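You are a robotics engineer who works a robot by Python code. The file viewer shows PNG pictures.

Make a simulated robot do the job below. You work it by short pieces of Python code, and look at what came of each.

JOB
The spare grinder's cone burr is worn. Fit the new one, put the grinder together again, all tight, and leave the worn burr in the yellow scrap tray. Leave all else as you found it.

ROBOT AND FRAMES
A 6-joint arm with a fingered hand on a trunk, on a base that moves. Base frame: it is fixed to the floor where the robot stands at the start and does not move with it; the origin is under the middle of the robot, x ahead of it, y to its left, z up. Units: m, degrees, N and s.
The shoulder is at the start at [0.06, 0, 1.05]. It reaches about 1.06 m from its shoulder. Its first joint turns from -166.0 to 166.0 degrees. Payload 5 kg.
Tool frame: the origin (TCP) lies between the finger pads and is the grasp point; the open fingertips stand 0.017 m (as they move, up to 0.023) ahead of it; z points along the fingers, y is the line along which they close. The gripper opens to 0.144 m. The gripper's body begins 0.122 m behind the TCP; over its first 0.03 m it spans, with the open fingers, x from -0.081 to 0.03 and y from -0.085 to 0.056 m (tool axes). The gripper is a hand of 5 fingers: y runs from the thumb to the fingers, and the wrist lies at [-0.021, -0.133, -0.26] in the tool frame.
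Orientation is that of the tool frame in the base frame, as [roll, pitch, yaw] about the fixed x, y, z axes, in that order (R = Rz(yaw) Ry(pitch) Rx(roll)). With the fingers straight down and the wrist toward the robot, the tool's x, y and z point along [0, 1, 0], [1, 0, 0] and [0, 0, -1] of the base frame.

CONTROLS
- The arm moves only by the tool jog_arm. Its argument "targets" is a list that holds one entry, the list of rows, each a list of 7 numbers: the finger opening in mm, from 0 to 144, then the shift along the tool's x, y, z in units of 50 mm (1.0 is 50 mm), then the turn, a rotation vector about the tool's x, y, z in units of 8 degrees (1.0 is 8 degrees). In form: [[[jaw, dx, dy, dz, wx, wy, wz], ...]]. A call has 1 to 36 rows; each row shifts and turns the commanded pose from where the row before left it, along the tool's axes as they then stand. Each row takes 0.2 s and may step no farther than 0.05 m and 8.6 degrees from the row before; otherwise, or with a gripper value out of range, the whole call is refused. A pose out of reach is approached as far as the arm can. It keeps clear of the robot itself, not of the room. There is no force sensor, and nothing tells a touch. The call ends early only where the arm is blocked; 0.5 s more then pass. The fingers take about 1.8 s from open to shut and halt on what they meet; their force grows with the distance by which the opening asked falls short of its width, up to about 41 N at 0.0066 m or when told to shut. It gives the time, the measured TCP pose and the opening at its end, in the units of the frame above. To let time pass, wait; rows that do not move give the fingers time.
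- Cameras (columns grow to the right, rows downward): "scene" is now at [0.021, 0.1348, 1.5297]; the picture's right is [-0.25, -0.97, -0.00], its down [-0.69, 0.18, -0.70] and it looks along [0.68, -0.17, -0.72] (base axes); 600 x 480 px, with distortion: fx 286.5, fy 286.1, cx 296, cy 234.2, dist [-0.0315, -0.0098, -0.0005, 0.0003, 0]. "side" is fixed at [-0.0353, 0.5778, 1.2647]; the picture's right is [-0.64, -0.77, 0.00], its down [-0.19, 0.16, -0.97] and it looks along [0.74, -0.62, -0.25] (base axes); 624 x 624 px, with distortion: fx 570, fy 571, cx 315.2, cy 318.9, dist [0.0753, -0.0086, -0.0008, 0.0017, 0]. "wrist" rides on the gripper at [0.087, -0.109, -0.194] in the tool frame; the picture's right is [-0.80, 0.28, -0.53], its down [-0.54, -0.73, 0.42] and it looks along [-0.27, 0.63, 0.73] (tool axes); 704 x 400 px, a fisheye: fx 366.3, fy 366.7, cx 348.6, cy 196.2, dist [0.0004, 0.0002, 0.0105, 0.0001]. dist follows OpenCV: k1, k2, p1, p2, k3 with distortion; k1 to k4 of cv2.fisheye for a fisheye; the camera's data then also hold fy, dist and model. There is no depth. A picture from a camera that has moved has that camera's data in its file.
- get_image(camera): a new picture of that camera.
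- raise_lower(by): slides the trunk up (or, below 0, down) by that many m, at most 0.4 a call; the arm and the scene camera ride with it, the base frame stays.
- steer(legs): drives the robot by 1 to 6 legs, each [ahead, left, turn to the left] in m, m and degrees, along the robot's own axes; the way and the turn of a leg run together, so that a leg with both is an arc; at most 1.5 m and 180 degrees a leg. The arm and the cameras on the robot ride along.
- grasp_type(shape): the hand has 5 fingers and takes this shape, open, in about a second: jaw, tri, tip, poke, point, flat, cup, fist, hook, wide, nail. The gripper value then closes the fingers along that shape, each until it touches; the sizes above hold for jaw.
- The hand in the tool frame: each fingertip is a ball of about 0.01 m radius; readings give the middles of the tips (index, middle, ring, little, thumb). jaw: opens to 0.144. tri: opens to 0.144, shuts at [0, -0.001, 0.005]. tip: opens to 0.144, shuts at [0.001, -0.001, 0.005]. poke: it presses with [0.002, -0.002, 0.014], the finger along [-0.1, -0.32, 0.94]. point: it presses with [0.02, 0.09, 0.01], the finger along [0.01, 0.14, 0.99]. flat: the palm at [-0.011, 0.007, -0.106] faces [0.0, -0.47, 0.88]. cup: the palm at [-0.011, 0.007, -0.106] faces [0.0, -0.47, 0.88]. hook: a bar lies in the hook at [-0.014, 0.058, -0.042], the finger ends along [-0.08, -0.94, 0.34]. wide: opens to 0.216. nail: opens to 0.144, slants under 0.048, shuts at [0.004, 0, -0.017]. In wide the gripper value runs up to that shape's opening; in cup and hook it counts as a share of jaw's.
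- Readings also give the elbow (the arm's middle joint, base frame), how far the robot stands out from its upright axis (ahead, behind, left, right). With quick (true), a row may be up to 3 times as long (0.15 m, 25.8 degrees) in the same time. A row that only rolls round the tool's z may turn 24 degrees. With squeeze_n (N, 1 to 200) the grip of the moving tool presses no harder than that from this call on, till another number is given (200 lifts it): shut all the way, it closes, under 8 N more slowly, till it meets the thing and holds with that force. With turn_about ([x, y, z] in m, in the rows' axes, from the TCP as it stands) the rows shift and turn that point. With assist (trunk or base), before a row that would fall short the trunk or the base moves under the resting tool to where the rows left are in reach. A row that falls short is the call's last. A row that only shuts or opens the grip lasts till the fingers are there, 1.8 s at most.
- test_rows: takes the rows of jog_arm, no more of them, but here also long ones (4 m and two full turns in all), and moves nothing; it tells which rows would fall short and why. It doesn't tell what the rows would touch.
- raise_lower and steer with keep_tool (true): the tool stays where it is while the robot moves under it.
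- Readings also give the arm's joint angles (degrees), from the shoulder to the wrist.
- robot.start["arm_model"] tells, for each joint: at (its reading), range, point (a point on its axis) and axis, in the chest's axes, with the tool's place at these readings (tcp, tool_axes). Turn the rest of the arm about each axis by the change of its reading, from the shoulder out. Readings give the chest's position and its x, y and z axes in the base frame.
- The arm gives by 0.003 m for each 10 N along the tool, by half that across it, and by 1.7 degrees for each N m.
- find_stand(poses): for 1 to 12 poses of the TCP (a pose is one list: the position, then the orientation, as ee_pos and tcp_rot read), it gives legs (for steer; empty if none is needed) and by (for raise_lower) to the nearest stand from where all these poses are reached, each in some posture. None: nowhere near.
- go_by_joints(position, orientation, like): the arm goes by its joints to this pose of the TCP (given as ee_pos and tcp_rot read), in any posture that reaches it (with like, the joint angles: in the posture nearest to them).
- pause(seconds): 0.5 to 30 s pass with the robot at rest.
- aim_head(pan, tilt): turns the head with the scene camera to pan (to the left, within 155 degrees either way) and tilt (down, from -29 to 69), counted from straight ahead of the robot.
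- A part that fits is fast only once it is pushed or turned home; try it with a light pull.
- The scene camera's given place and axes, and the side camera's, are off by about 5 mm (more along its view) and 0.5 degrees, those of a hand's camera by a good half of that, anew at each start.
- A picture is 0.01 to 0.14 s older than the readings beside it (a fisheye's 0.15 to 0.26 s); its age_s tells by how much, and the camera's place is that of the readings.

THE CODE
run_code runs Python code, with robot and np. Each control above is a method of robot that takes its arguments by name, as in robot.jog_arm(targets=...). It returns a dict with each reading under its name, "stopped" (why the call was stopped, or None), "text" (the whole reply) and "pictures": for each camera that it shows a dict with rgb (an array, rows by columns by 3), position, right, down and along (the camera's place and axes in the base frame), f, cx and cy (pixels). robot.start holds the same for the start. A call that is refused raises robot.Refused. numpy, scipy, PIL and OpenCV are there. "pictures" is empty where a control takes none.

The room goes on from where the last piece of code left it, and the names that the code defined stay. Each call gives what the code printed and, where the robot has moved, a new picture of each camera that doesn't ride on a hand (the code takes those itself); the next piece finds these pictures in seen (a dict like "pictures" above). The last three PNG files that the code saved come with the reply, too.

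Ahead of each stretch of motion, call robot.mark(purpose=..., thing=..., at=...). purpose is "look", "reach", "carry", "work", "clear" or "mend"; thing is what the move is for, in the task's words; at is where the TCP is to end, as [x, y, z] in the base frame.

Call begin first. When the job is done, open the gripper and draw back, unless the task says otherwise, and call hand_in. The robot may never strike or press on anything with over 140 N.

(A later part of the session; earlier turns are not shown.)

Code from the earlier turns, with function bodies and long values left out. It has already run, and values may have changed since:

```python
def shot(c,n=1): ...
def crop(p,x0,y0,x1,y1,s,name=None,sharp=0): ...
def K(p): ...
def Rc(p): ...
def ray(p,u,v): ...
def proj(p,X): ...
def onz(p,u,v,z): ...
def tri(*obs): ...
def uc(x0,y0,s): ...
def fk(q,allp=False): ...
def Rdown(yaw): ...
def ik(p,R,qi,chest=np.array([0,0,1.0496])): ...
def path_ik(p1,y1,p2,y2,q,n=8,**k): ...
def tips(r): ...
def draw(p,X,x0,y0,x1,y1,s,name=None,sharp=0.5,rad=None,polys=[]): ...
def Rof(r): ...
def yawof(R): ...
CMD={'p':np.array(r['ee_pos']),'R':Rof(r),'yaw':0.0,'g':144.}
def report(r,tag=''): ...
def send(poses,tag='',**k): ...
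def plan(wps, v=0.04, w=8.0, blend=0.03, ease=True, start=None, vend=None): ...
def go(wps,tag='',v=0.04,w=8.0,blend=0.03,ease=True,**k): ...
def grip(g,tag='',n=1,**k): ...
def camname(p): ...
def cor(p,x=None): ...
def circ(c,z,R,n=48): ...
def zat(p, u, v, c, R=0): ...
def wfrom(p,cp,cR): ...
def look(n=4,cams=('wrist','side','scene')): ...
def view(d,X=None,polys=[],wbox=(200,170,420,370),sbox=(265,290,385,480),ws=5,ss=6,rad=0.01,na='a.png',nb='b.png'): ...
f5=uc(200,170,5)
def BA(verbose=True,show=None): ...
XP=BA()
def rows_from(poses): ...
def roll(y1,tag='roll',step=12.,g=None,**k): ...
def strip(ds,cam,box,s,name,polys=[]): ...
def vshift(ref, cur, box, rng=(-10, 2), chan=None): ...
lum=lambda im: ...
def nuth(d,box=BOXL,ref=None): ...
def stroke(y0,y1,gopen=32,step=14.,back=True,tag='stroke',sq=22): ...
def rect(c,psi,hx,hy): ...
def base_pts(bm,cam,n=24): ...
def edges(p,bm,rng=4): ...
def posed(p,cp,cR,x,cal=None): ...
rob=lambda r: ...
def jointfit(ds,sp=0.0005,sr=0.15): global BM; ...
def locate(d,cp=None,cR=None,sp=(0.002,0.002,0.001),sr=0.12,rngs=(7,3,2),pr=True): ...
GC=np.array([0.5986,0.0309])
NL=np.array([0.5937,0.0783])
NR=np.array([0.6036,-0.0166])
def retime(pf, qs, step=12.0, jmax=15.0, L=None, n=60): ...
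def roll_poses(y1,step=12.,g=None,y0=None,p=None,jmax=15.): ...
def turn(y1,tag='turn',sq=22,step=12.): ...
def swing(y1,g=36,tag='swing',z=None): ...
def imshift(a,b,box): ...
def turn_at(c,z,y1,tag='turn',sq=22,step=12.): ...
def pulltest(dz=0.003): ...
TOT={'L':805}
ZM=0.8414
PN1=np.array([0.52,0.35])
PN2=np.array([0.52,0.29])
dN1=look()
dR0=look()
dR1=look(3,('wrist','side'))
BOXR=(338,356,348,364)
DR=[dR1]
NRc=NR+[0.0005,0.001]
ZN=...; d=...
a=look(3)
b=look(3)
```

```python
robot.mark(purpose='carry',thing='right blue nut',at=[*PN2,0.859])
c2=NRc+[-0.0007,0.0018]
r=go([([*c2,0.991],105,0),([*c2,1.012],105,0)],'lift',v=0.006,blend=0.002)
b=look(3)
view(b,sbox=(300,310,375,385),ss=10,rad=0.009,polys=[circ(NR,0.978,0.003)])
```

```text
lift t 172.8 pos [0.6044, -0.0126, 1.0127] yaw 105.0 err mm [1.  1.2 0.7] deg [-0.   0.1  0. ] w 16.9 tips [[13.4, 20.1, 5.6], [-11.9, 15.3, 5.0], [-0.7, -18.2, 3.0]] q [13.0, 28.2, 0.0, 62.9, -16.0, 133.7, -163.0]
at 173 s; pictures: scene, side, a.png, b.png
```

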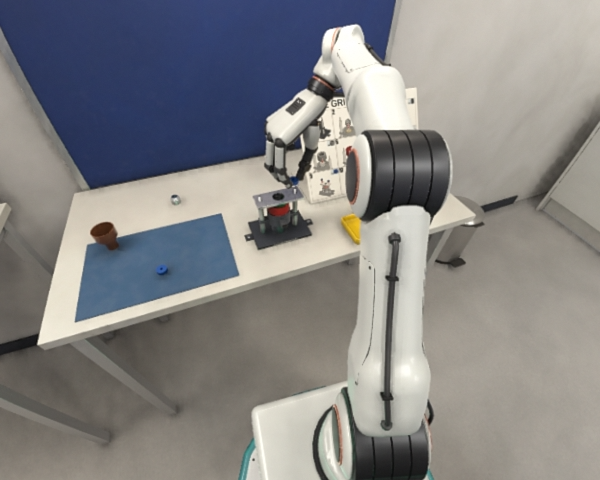

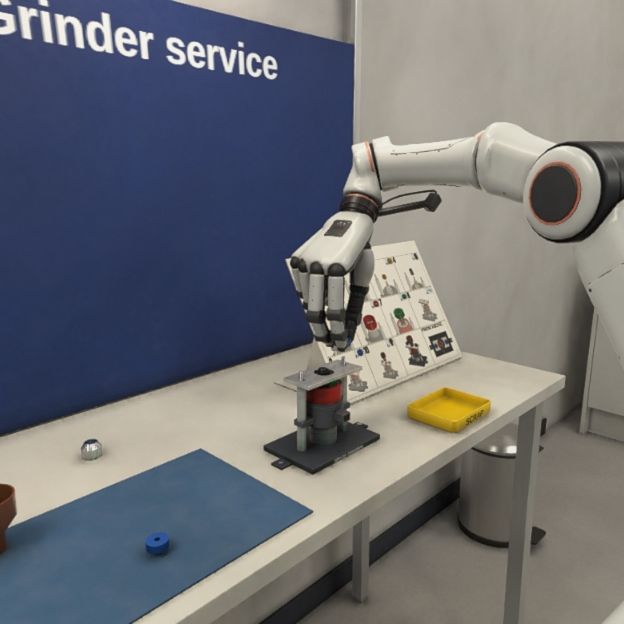

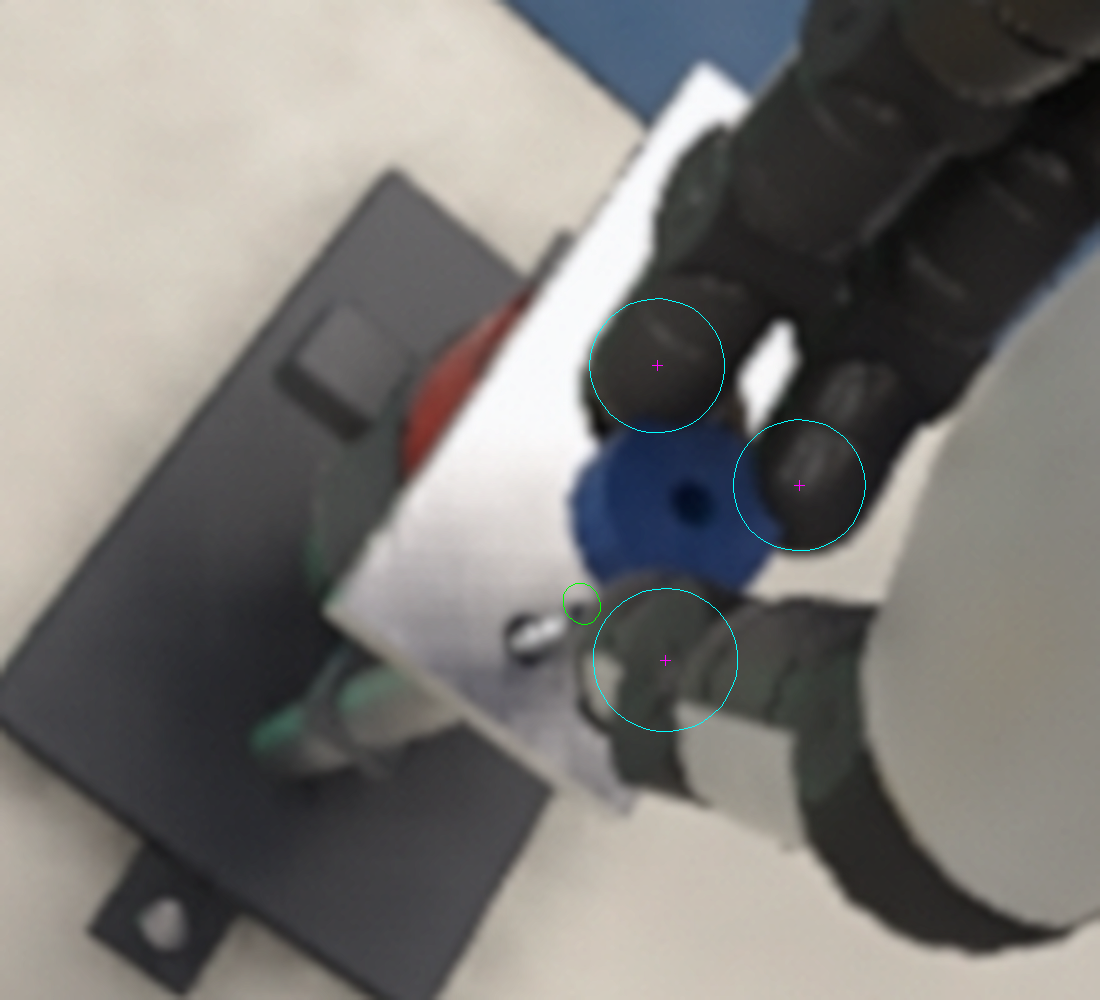

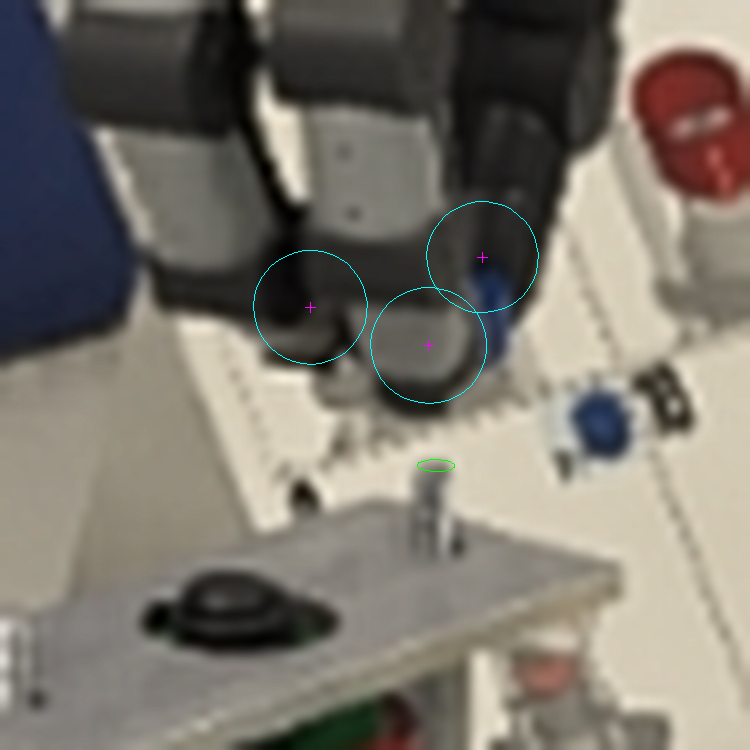

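```python
r=go([([*c2,1.035],98,0),([0.55,0.2,1.02],40,0),([*PN2,0.92],0,0),([*PN2,0.867],0,0)],'carry')
r=go([([*PN2,0.8585],0,0)],'set',v=0.005)
robot.mark(purpose='clear',thing='right blue nut',at=[*PN2,0.89])
r=grip(36,'open')
dN2=look()
view(dN2,polys=[circ(PN2,ZM+0.015,0.0125)],sbox=None,rad=0.009,na='c.png')
PSI=6.03
robot.mark(purpose='reach',thing='plate',at=[*GC,0.965])
r=go([([*PN2,0.92],0,36),([0.56,0.18,1.02],3,60),([*GC,1.03],PSI,78),([*GC,1.005],PSI,78)],'toPlate')
dP0=look();x=locate(dP0)
PL=lambda c,psi,z,hx=0.0267,hy=0.0615:np.c_[np.vstack([np.linspace(rect(c,np.radians(psi),hx,hy)[i],rect(c,np.radians(psi),hx,hy)[(i+1)%4],10) for i in range(4)]),np.full(40,z)]
view(dP0,polys=[circ(NL,0.978,0.003),circ(NR,0.978,0.003),PL(GC,PSI,0.9637),circ(GC,0.9637,0.0155)],sbox=(265,310,385,420),ss=9,rad=0.009,wbox=(200,190,420,390))
```

```text
carry t 177.1 pos [0.5209, 0.2904, 0.8681] yaw -0.1 err mm [0.9 0.4 1.1] deg [ 0.   0.1 -0.1] w 15.8 tips [[13.4, 20.1, 5.6], [-12.8, 14.5, 5.8], [-0.3, -17.5, 3.8]] q [-39.3, 1.5, 0.0, 118.9, -50.9, 42.3, 56.2] 
set t 178.0 pos [0.5218, 0.2891, 0.8613] yaw 0.1 err mm [ 1.8 -0.9  2.8] deg [-0.1 -0.1  0.1] w 17.2 tips [[13.2, 19.5, 4.8], [-12.8, 15.7, 5.1], [-0.7, -18.0, 3.2]] q [-39.3, 2.0, 0.0, 119.4, -51.8, 41.3, 57.9] 
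open t 179.6 pos [0.5224, 0.2895, 0.859] yaw -0.1 err mm [ 2.4 -0.5  0.5] deg [-0.1  0.2 -0.1] w 36.0 tips [[11.4, 25.5, 3.7], [-12.7, 20.4, 2.5], [1.0, -16.0, -0.5]] q [-39.3, 2.1, 0.0, 119.4, -51.6, 41.3, 57.7] 
toPlate t 183.5 pos [0.5994, 0.0318, 1.0055] yaw 6.0 err mm [0.8 0.9 0.5] deg [-0.3 -0.2 -0. ] w 77.4 tips [[13.4, 49.3, 6.5], [-12.3, 49.1, 5.8], [-0.4, -50.1, 4.1]] q [0.3, -7.0, 0.0, 107.9, -7.6, 49.2, -22.0] 
loc off mm [-0.3  0.9 -0.7] deg [ 0.03 -0.01  0.02] sides [ 5  4 17 24] med px 0.14 sd [0.4 0.4 0.5]
at 184 s; pictures: scene, side, c.png, a.png, b.png
```

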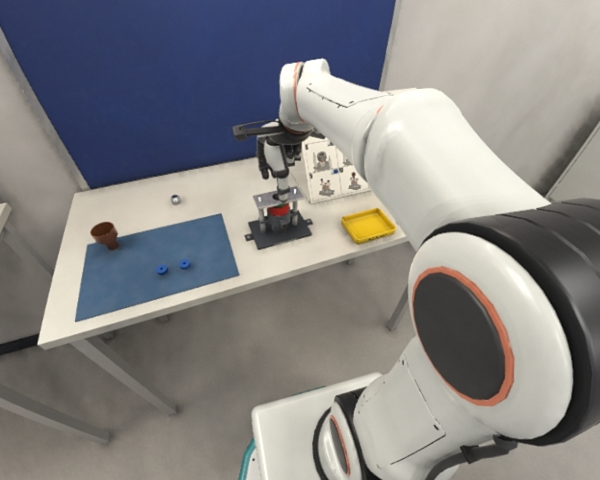

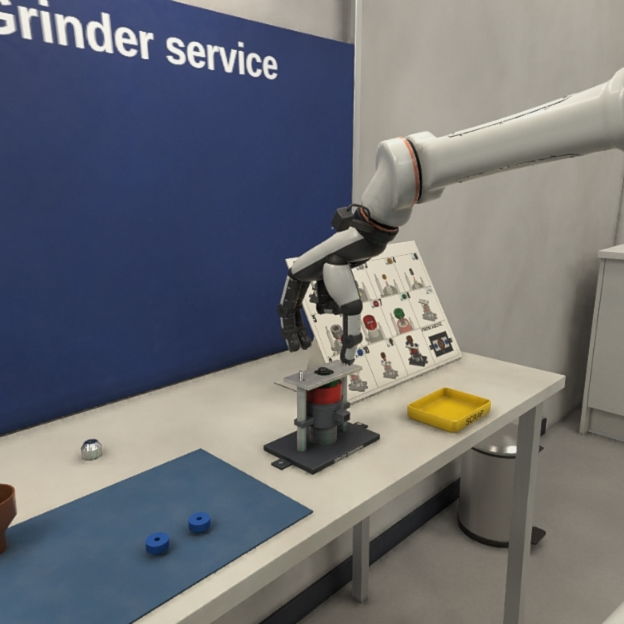

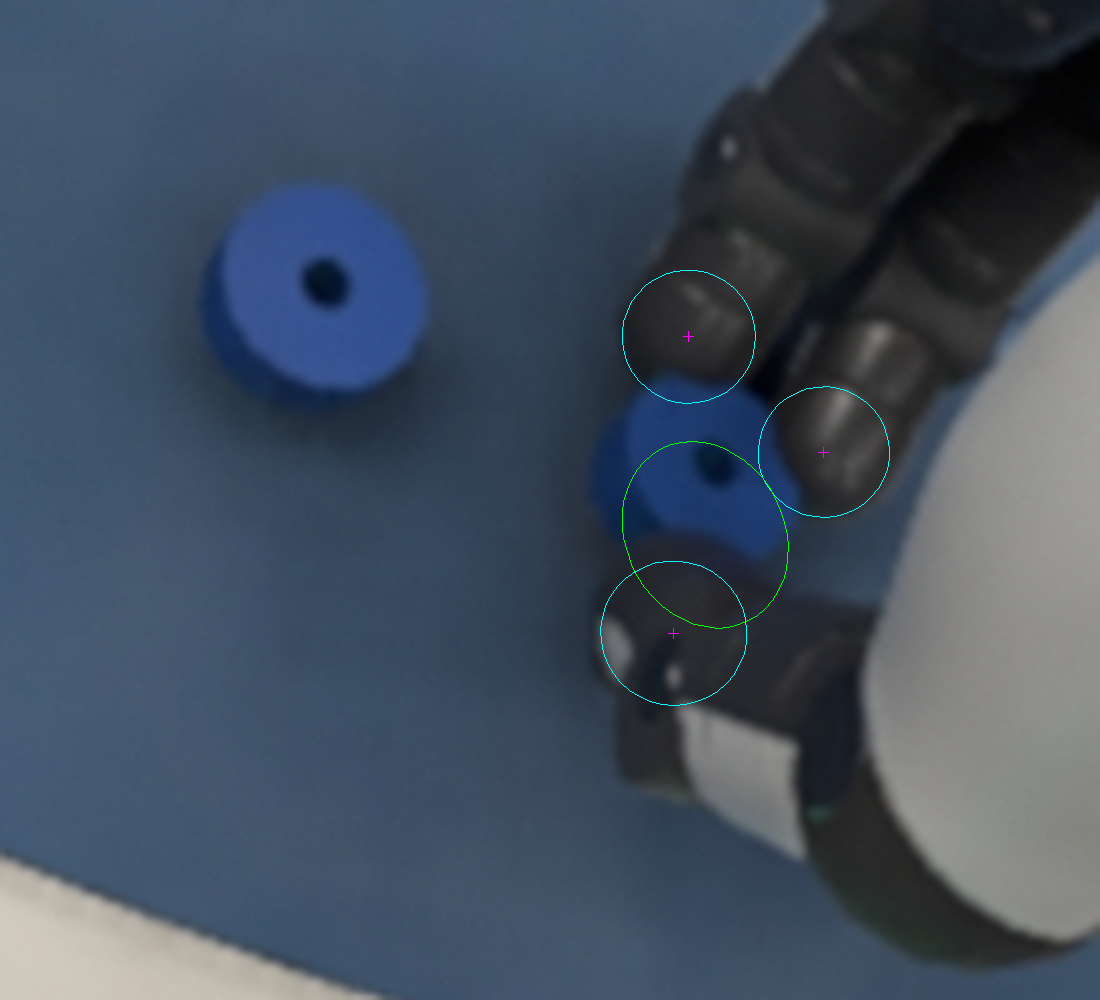

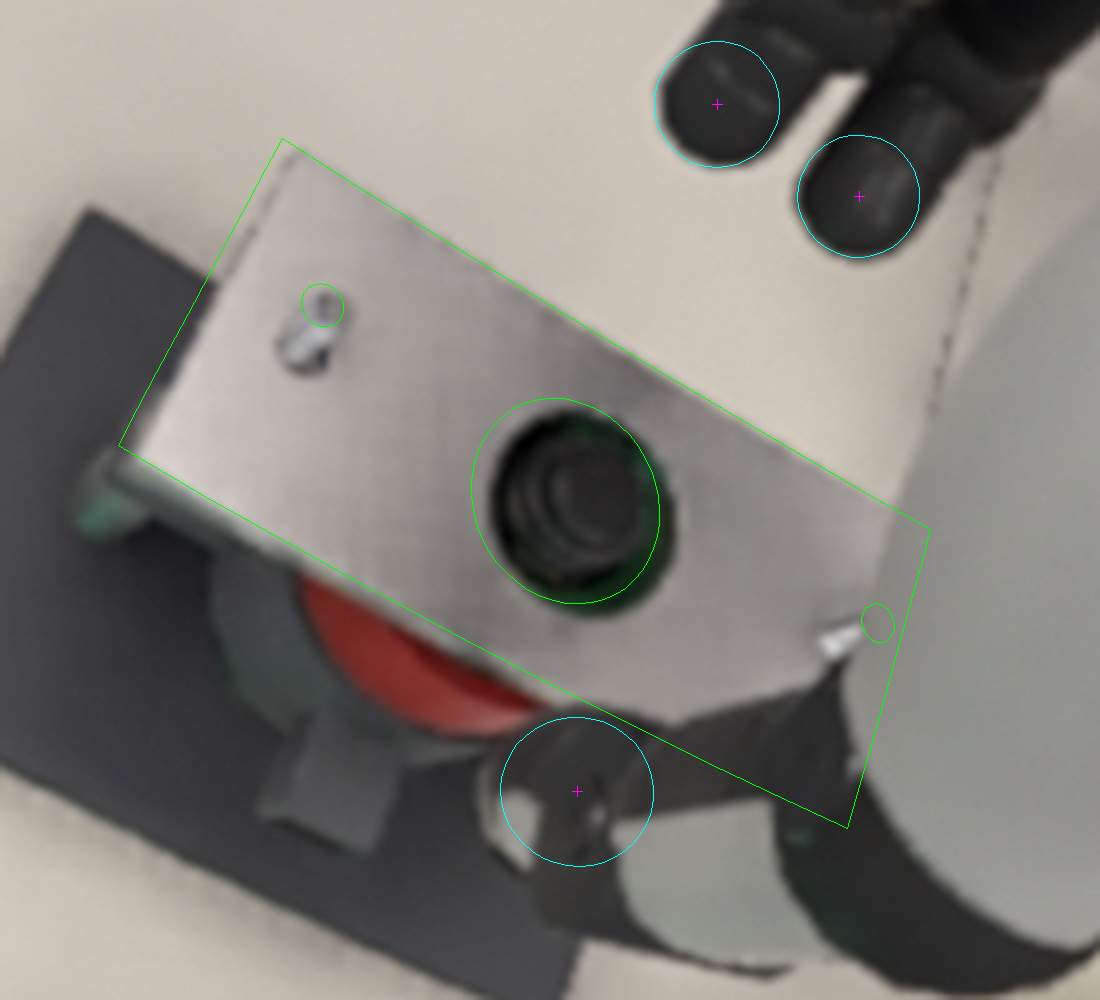

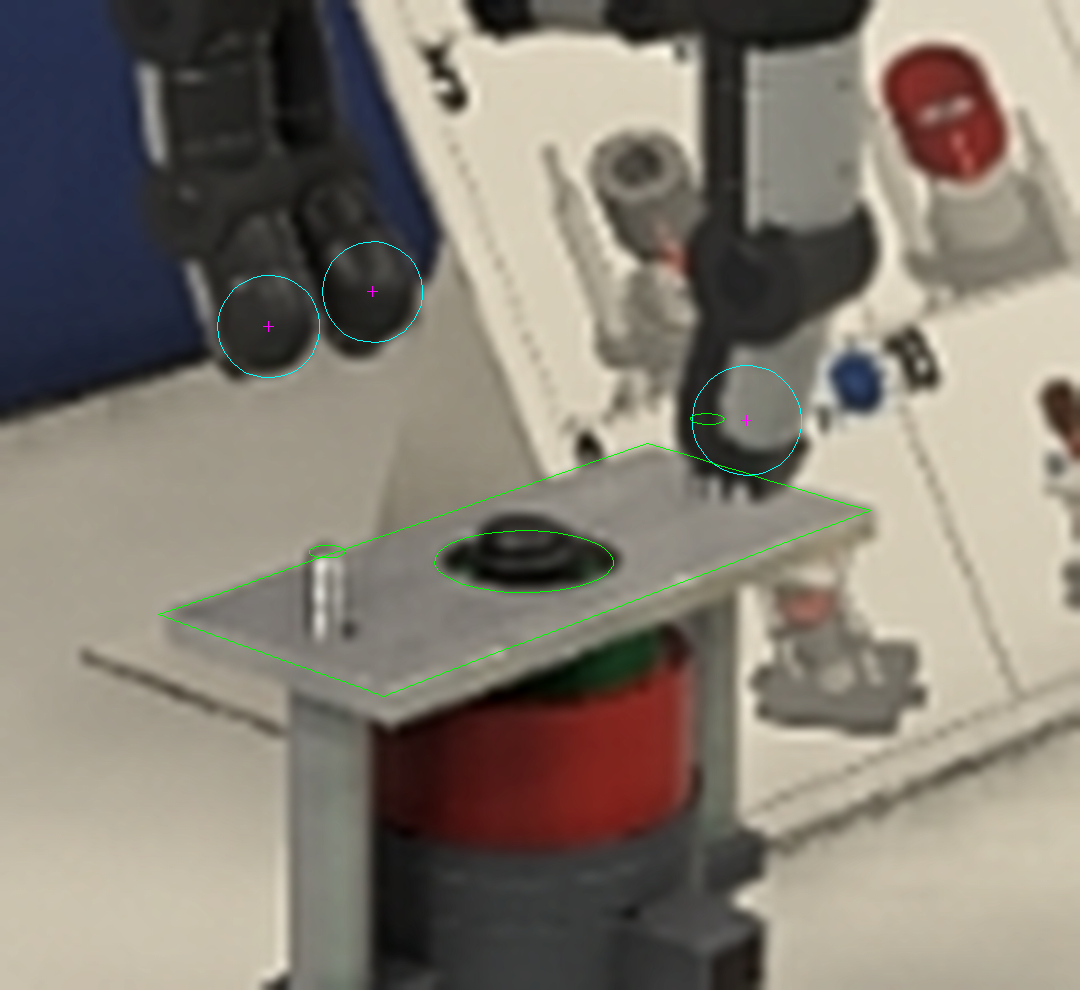

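```python
sd=cor(dP0['side'])
crop(sd,135,500,225,565,12,'c.png',0.5)
print(onz(cor(dN1['wrist']),*f5(713,530),ZM+0.0155),onz(cor(dN2['wrist']),*f5(325,283),ZM+0.0155))
PC=GC+[0.0,-0.0015]
ZP=0.9662
r=go([([*PC,0.98],PSI,76),([*PC,ZP],PSI,72)],'down',v=0.012)
r=grip(0,'close',squeeze_n=20)
dP1=look();locate(dP1)
robot.mark(purpose='carry',thing='plate',at=[0.524,0.32,0.865])
r=go([([*PC,ZP+0.008],PSI,0)],'lift',v=0.003)
dP2=look()
view(dP2,polys=[PL(PC,PSI,0.9637+0.008)],sbox=(265,310,385,420),ss=9,rad=0.009,wbox=(200,170,420,370))
```

```text
[0.5207 0.3494 0.8569] [0.5219 0.3486 0.8569]
down t 185.0 pos [0.5998, 0.0314, 0.9683] yaw 6.0 err mm [1.2 2.  2.1] deg [-0.3 -0.2 -0. ] w 71.2 tips [[12.0, 45.8, 5.7], [-12.0, 46.6, 5.4], [-0.3, -46.9, 3.3]] q [0.5, -5.9, 0.0, 112.1, -5.0, 43.0, -21.4] 
close t 186.7 pos [0.6007, 0.0315, 0.9664] yaw 6.0 err mm [2.1 2.1 0.2] deg [-0.3 -0.2 -0. ] w 48.5 tips [[12.7, 33.6, 4.9], [-12.6, 34.1, 5.0], [-0.1, -35.8, 4.0]] q [0.6, -5.9, 0.0, 112.2, -4.9, 42.8, -21.5] 
loc off mm [ 0.5  1.3 -1.4] deg [ 0.04 -0.01  0.  ] sides [ 7  5 17 23] med px 0.15 sd [0.3 0.3 0.4]
lift t 188.1 pos [0.5999, 0.0306, 0.9762] yaw 6.1 err mm [1.3 1.2 2. ] deg [-0.3 -0.2  0.1] w 48.5 tips [[12.7, 33.6, 4.9], [-12.6, 34.1, 5.0], [1.4, -36.6, 4.2]] q [0.7, -6.2, 0.0, 111.4, -5.3, 44.1, -21.9]
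at 188 s; pictures: scene, side, c.png, a.png, b.png
```

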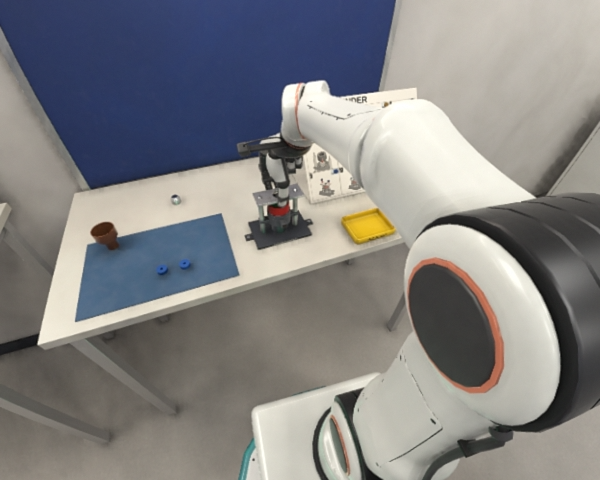

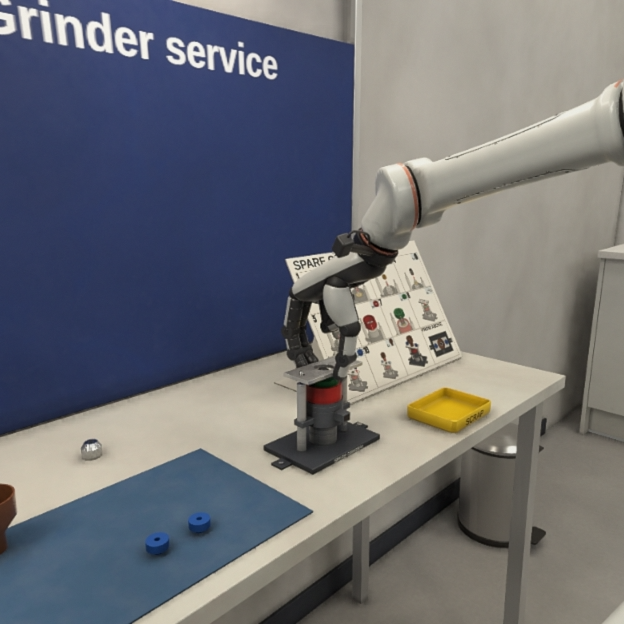

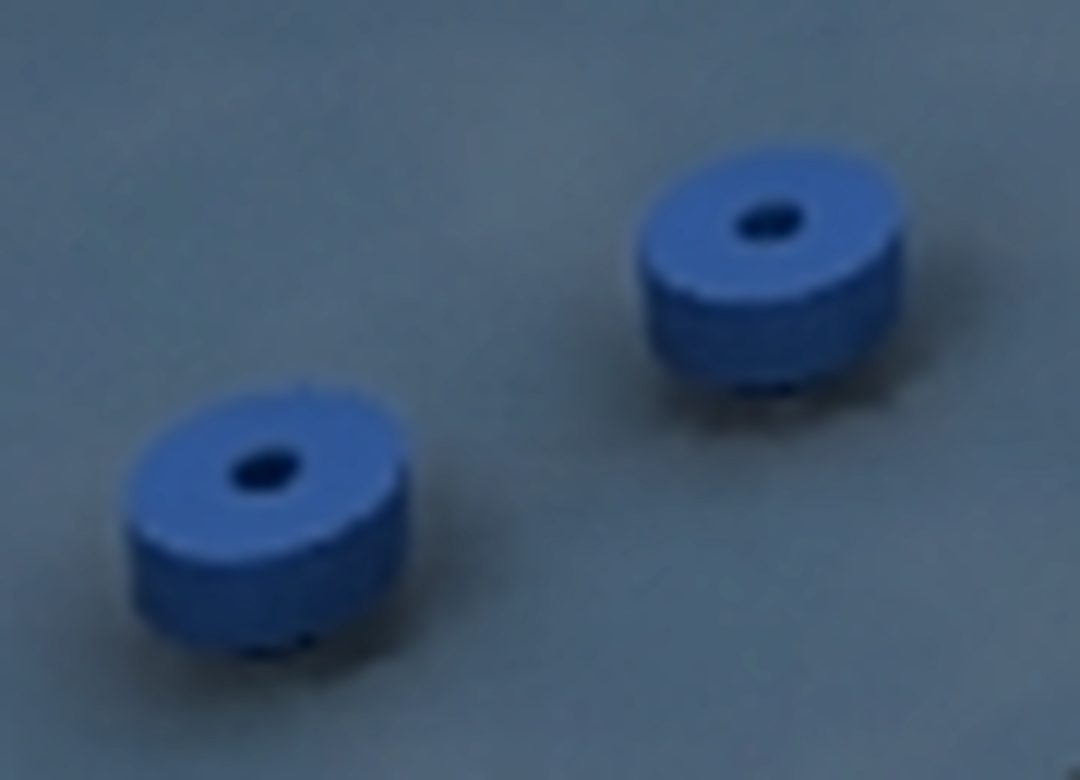

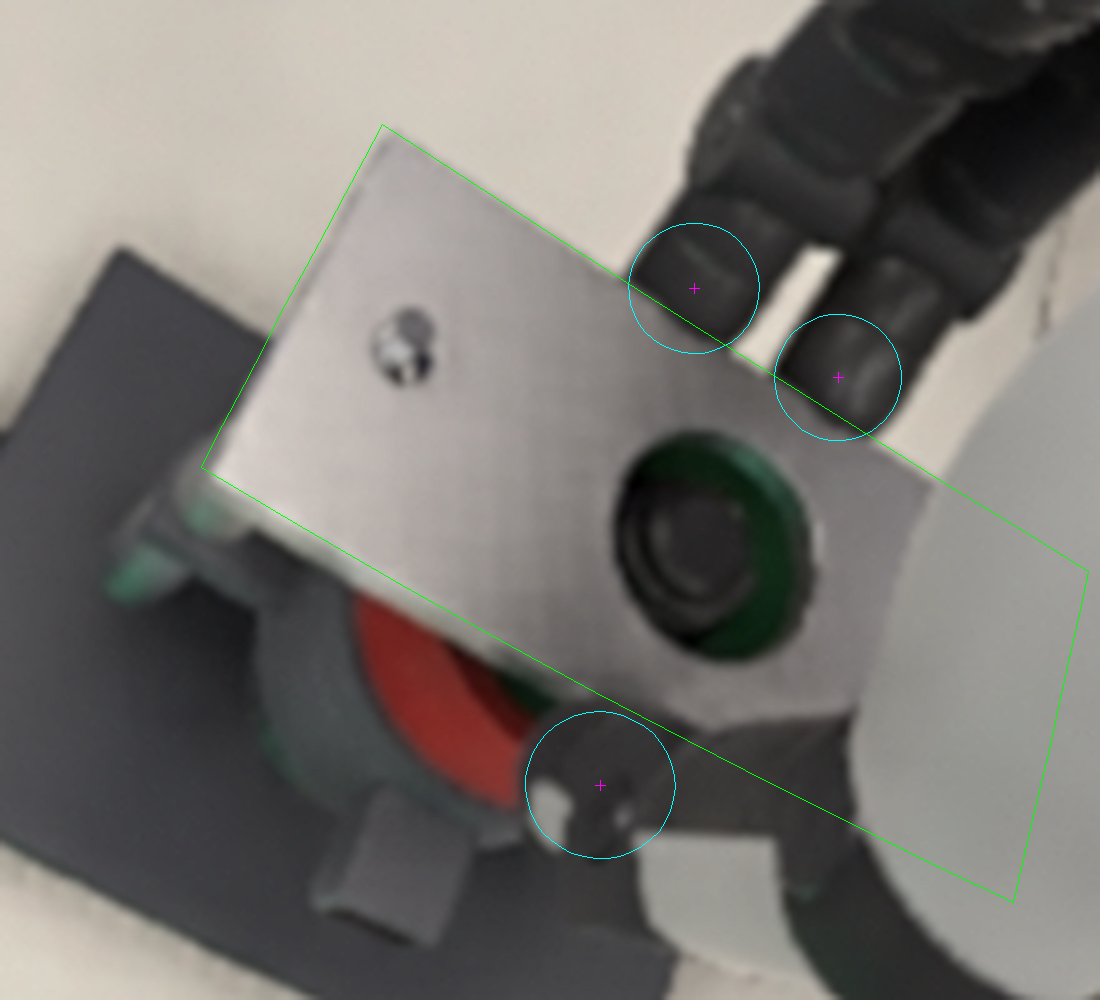

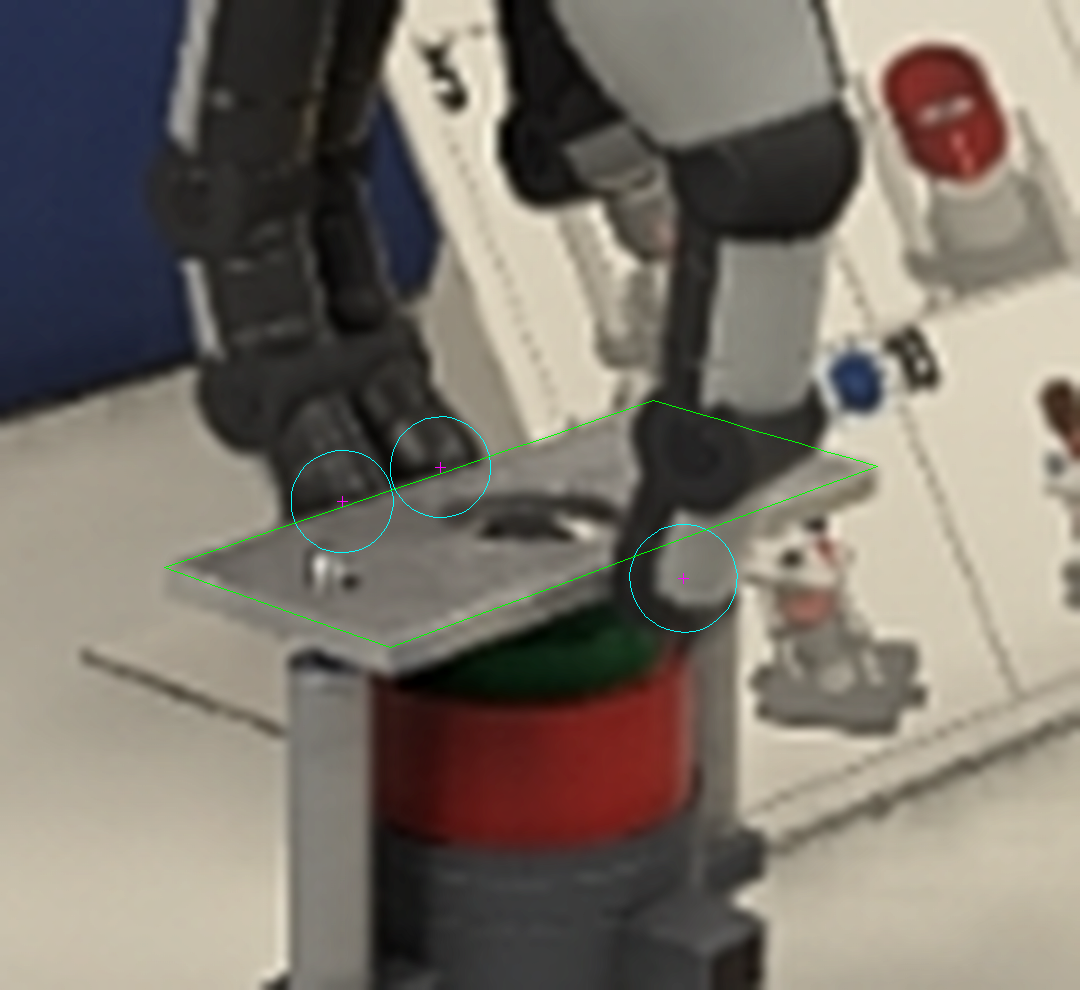

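```python
f12=uc(135,500,12)
n1=onz(sd,*f12(266,469),0.857);n2=onz(sd,*f12(770,221),0.857);print(n1,n2)
N1=np.array([0.5213,0.349]);N2=N1+(n2-n1)[:2];print(N2)
PP=(N1+N2)/2;PPY=np.degrees(np.arctan2(-(N1-N2)[0],(N1-N2)[1]));print(PP,PPY)
p1,_=plan([([*PC,0.995],PSI,0)],v=0.006,ease=False)
p2,_=plan([([*PC,1.02],PSI,0),([0.54,0.25,1.01],PSI,0),([*PP,0.93],PSI,0),([*PP,0.875],PSI,0)],start=(np.r_[PC,0.995],PSI,0),v=0.035)
r=send(p1+p2,'carry')
dP3=look()
view(dP3,polys=[PL(PP,PSI,0.875-0.0025),circ(N1,0.857,0.0125),circ(N2,0.857,0.0125)],sbox=(100,470,260,590),ss=7,rad=0.009,wbox=(200,170,420,370))
```

```text
[0.5241 0.3472 0.857 ] [0.5278 0.2914 0.857 ]
[0.5251 0.2932]
[0.5232 0.3211] 3.8727948289315344
carry t 192.7 pos [0.5241, 0.3237, 0.8757] yaw 6.0 err mm [0.9 2.6 0.7] deg [-0.3 -0.1 -0. ] w 48.5 tips [[12.3, 33.4, 5.1], [-12.0, 33.4, 4.4], [1.4, -36.6, 4.2]] q [-40.9, 3.5, 0.0, 115.5, -47.8, 40.8, 50.2]
at 193 s; pictures: scene, side, a.png, b.png
```

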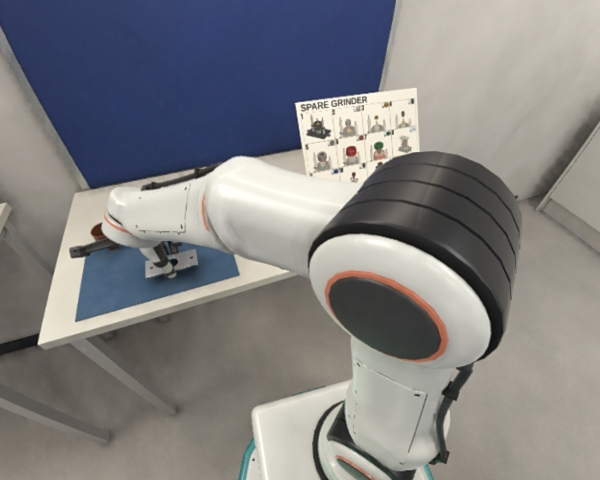

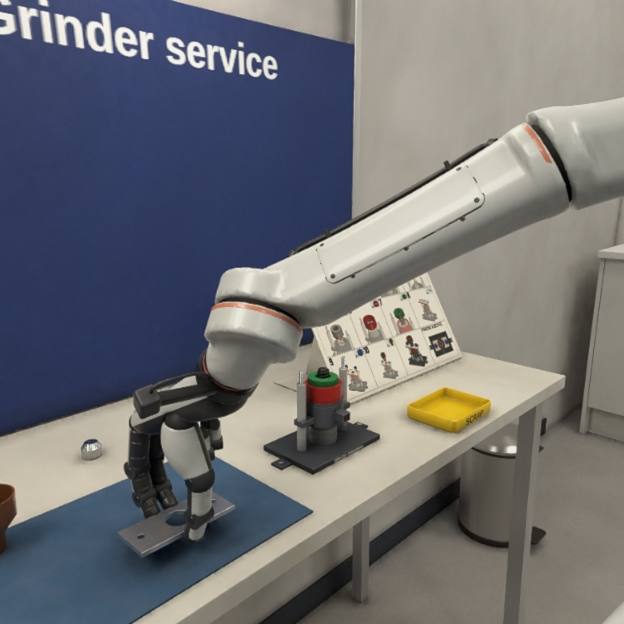

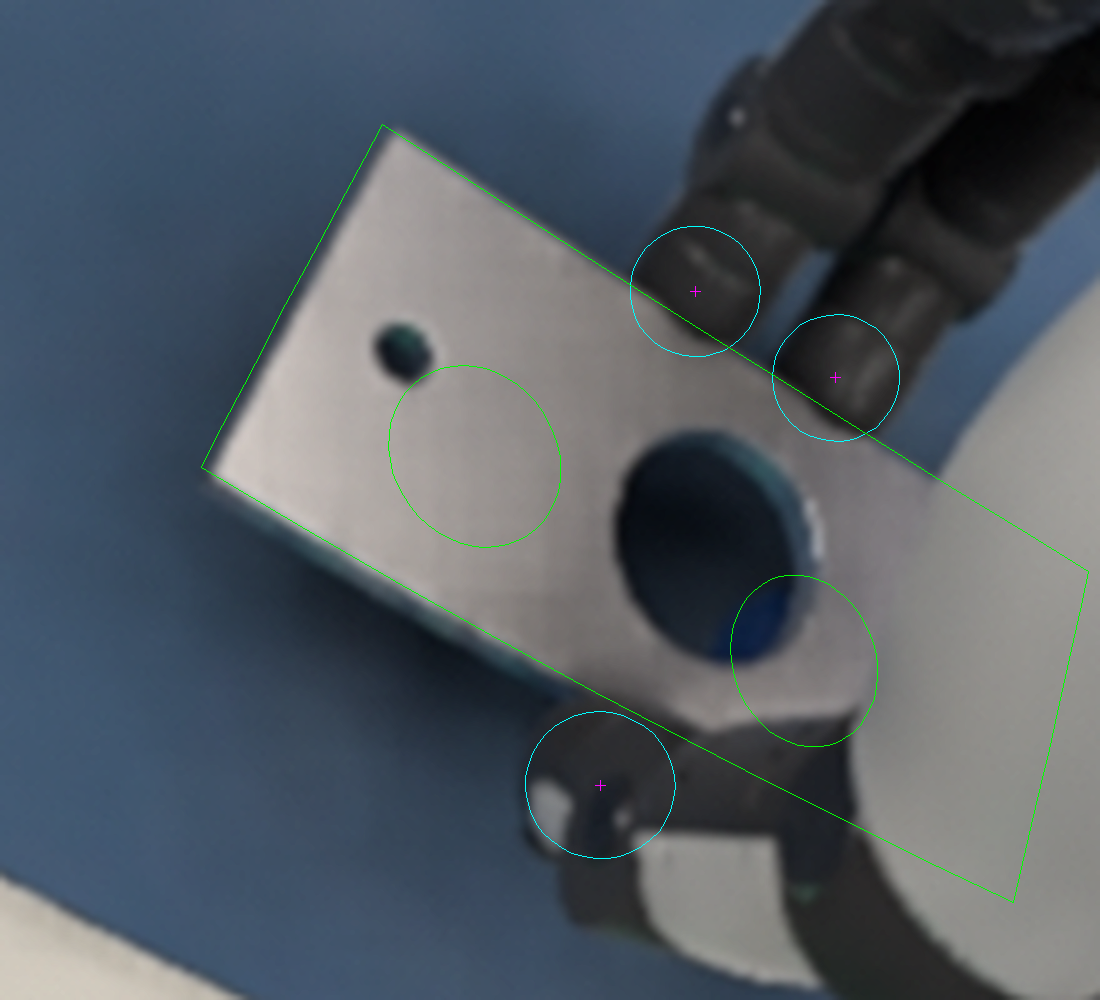

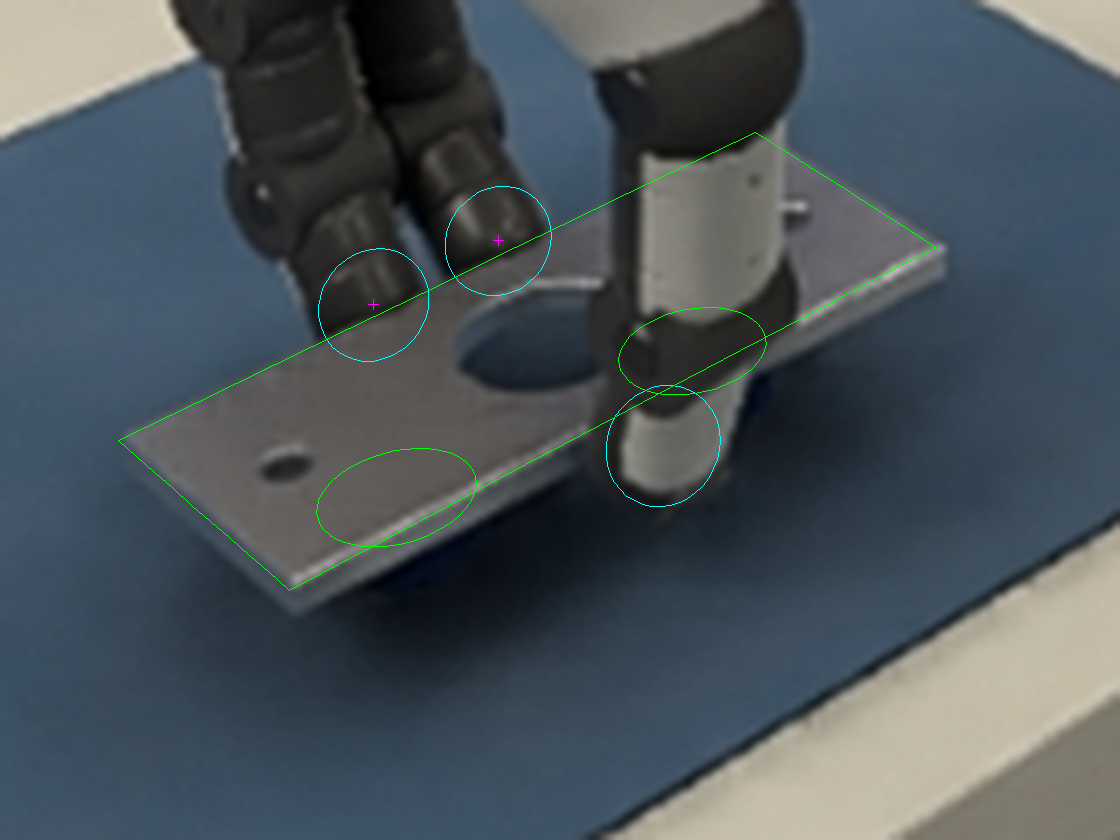

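```python
r=go([([*PP,0.8648],PSI,0)],'set',v=0.004)
robot.mark(purpose='clear',thing='plate',at=[*PP,0.9])
r=grip(72,'open')
dP4=look(6)
view(dP4,polys=[PL(PP,PSI,0.862)],sbox=None,rad=0.009,wbox=(200,170,420,370))
sd=cor(dP4['side'])
draw(sd,None,290,355,360,435,15,'b.png')
draw(sd,None,290,355,360,435,15,'c.png',polys=[circ(GC,z,R) for z,R in [(0.9706,0.007),(0.957,0.0225),(0.945,0.028),(0.92,0.028)]])
```

```text
set t 193.9 pos [0.5255, 0.3207, 0.8662] yaw 6.1 err mm [ 2.3 -0.4  1.4] deg [-0.3 -0.1  0.1] w 48.7 tips [[12.3, 33.4, 5.1], [-12.0, 33.4, 4.4], [1.4, -36.6, 4.2]] q [-40.7, 4.0, 0.0, 116.3, -48.5, 39.5, 51.7] 
open t 195.6 pos [0.5238, 0.3211, 0.8651] yaw 6.0 err mm [ 0.6 -0.   0.3] deg [-0.3 -0.1 -0. ] w 72.0 tips [[11.2, 45.9, 4.3], [-11.8, 46.1, 6.2], [0.7, -46.9, 4.4]] q [-40.7, 4.0, 0.0, 116.3, -48.5, 39.5, 51.8]
at 196 s; pictures: scene, side, a.png, b.png, c.png
```

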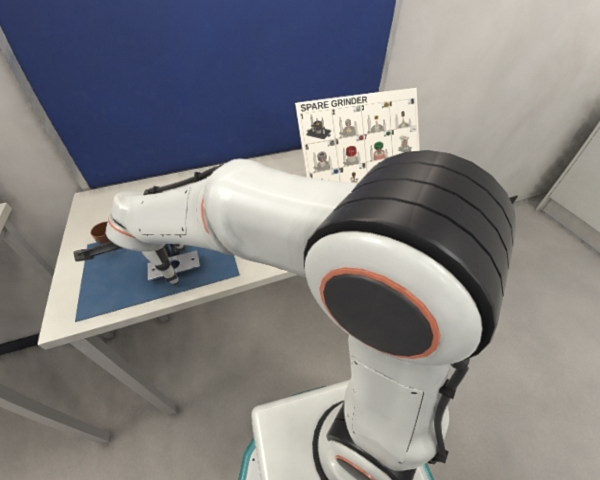

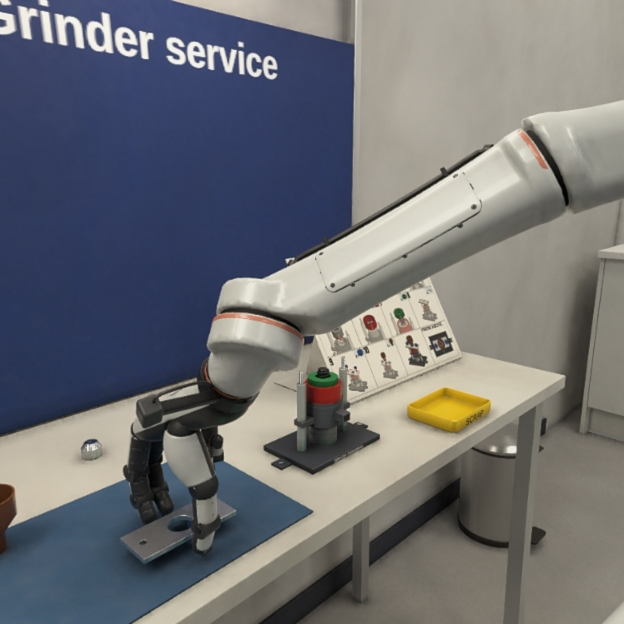

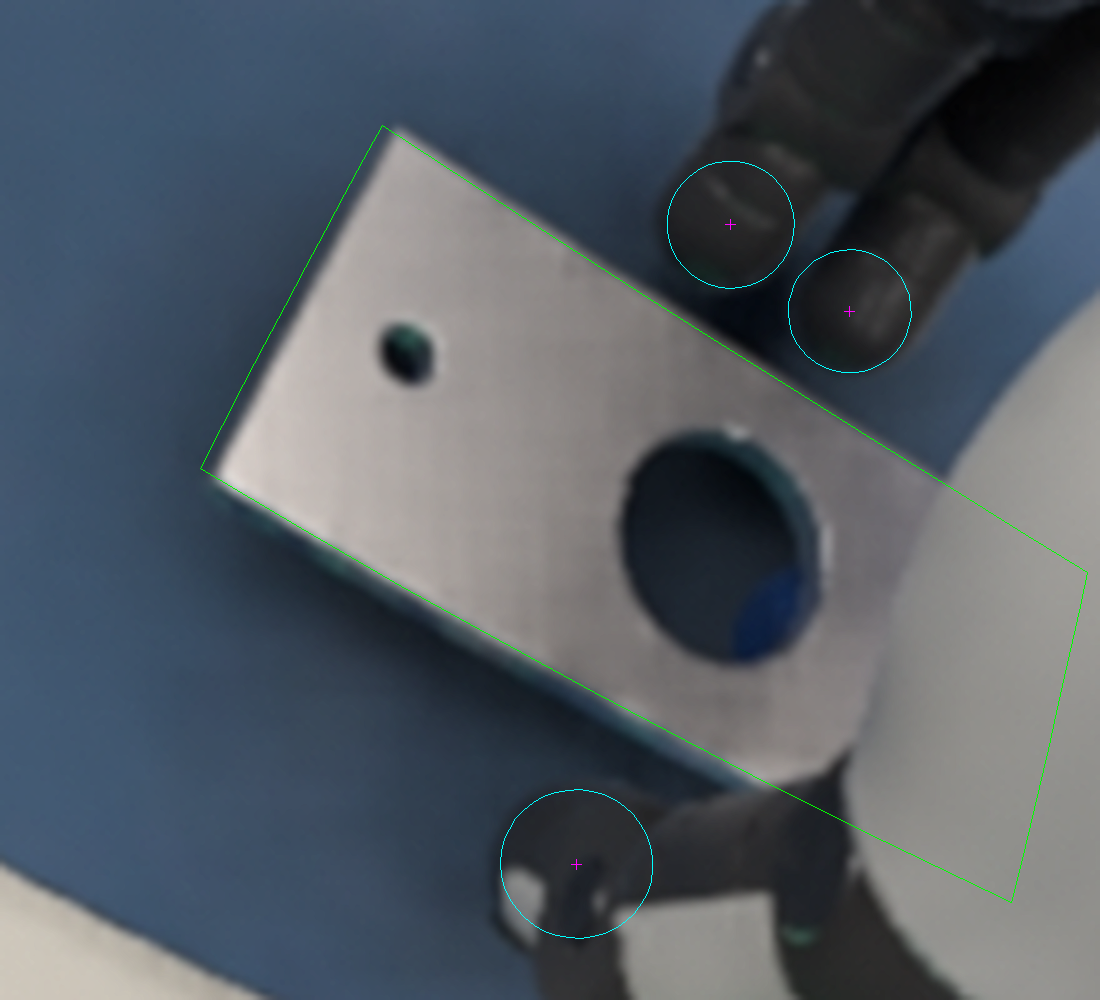

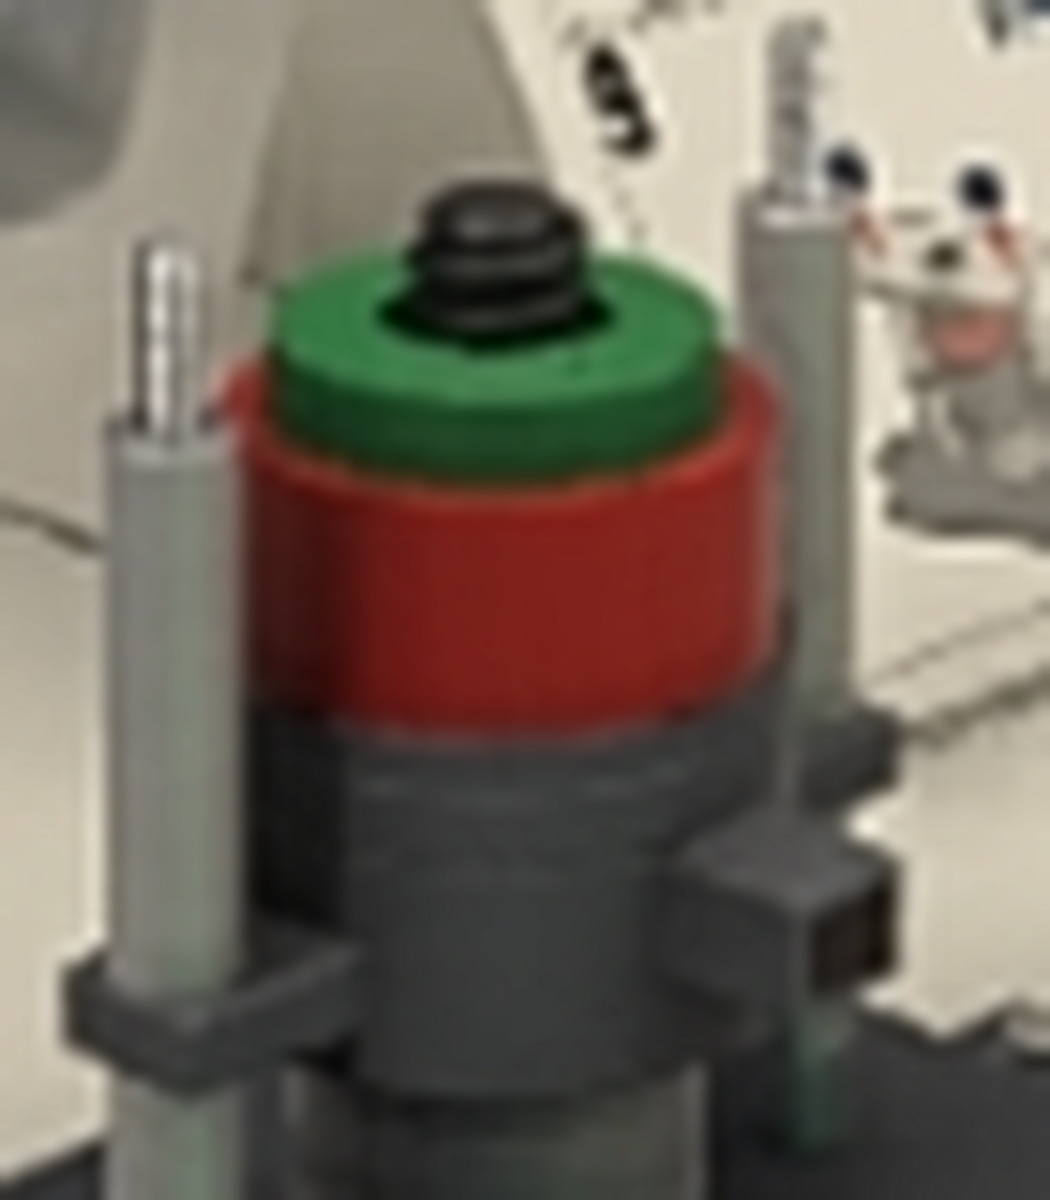

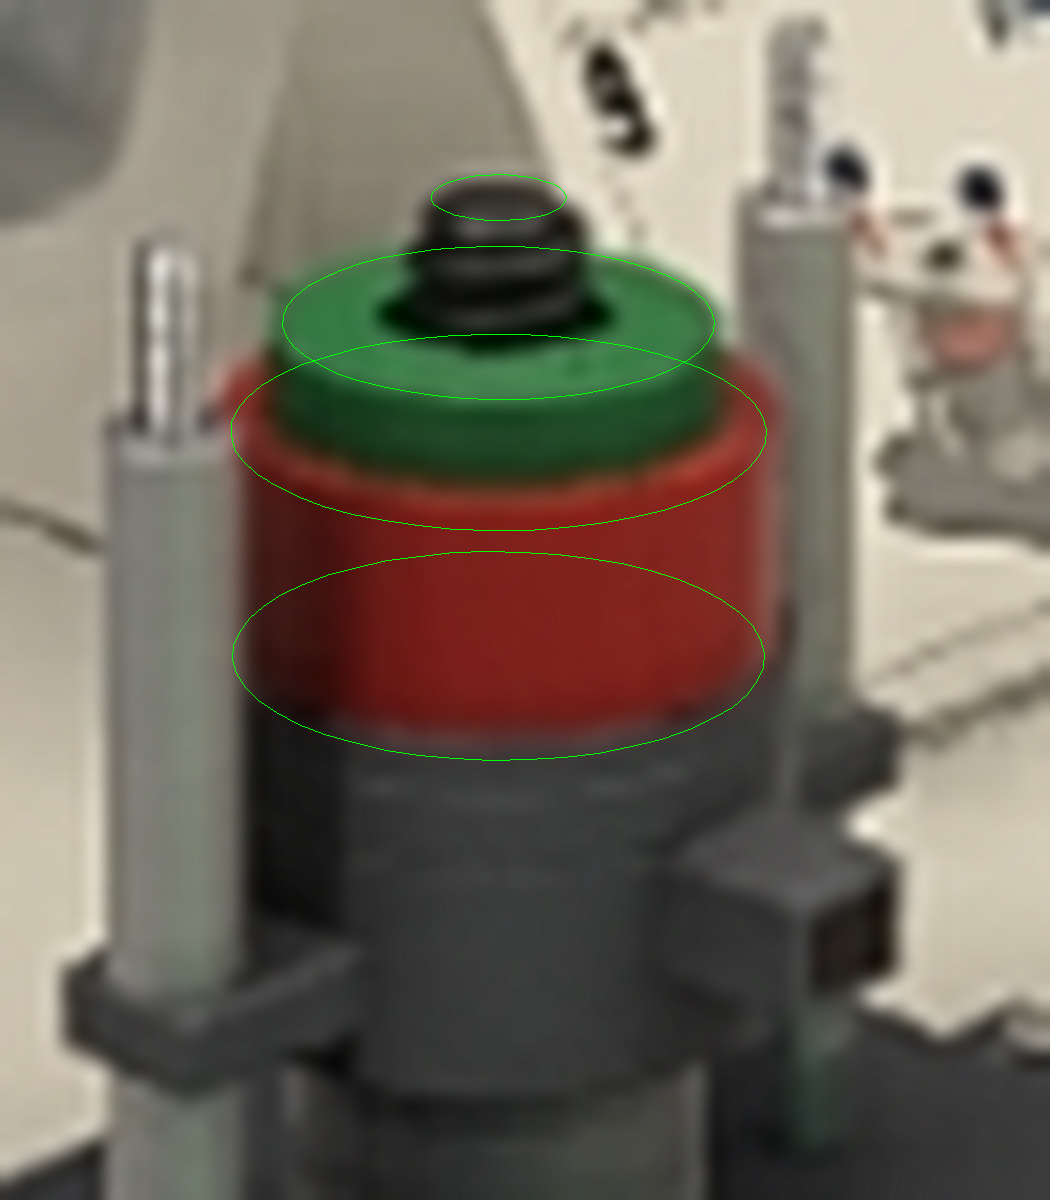

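```python
robot.mark(purpose='reach',thing='green ring',at=[*GC,0.9625])
r=go([([*PP,0.92],PSI,72),([0.55,0.22,1.02],PSI,62),([*GC,1.025],PSI,56),([*GC,0.995],PSI,56)],'toGreen')
dG0=look(6);x=locate(dG0)
view(dG0,polys=[circ(GC,z,R) for z,R in [(0.9706,0.007),(0.957,0.0235),(0.948,0.029)]],sbox=(265,310,385,420),ss=9,rad=0.009,wbox=(220,200,400,370),ws=6)
```

```text
toGreen t 199.4 pos [0.6011, 0.0313, 0.9964] yaw 6.0 err mm [2.5 0.4 1.4] deg [-0.3 -0.1 -0. ] w 56.9 tips [[11.4, 37.8, 5.3], [-12.0, 37.6, 6.3], [0.1, -38.2, 4.0]] q [0.5, -6.4, 0.0, 108.7, -6.8, 47.6, -22.1] 
loc off mm [ 1.1 -0.1 -0.5] deg [ 0.   -0.03 -0.01] sides [13  9 17 23] med px 0.13 sd [0.3 0.3 0.4]
at 199 s; pictures: scene, side, a.png, b.png
```

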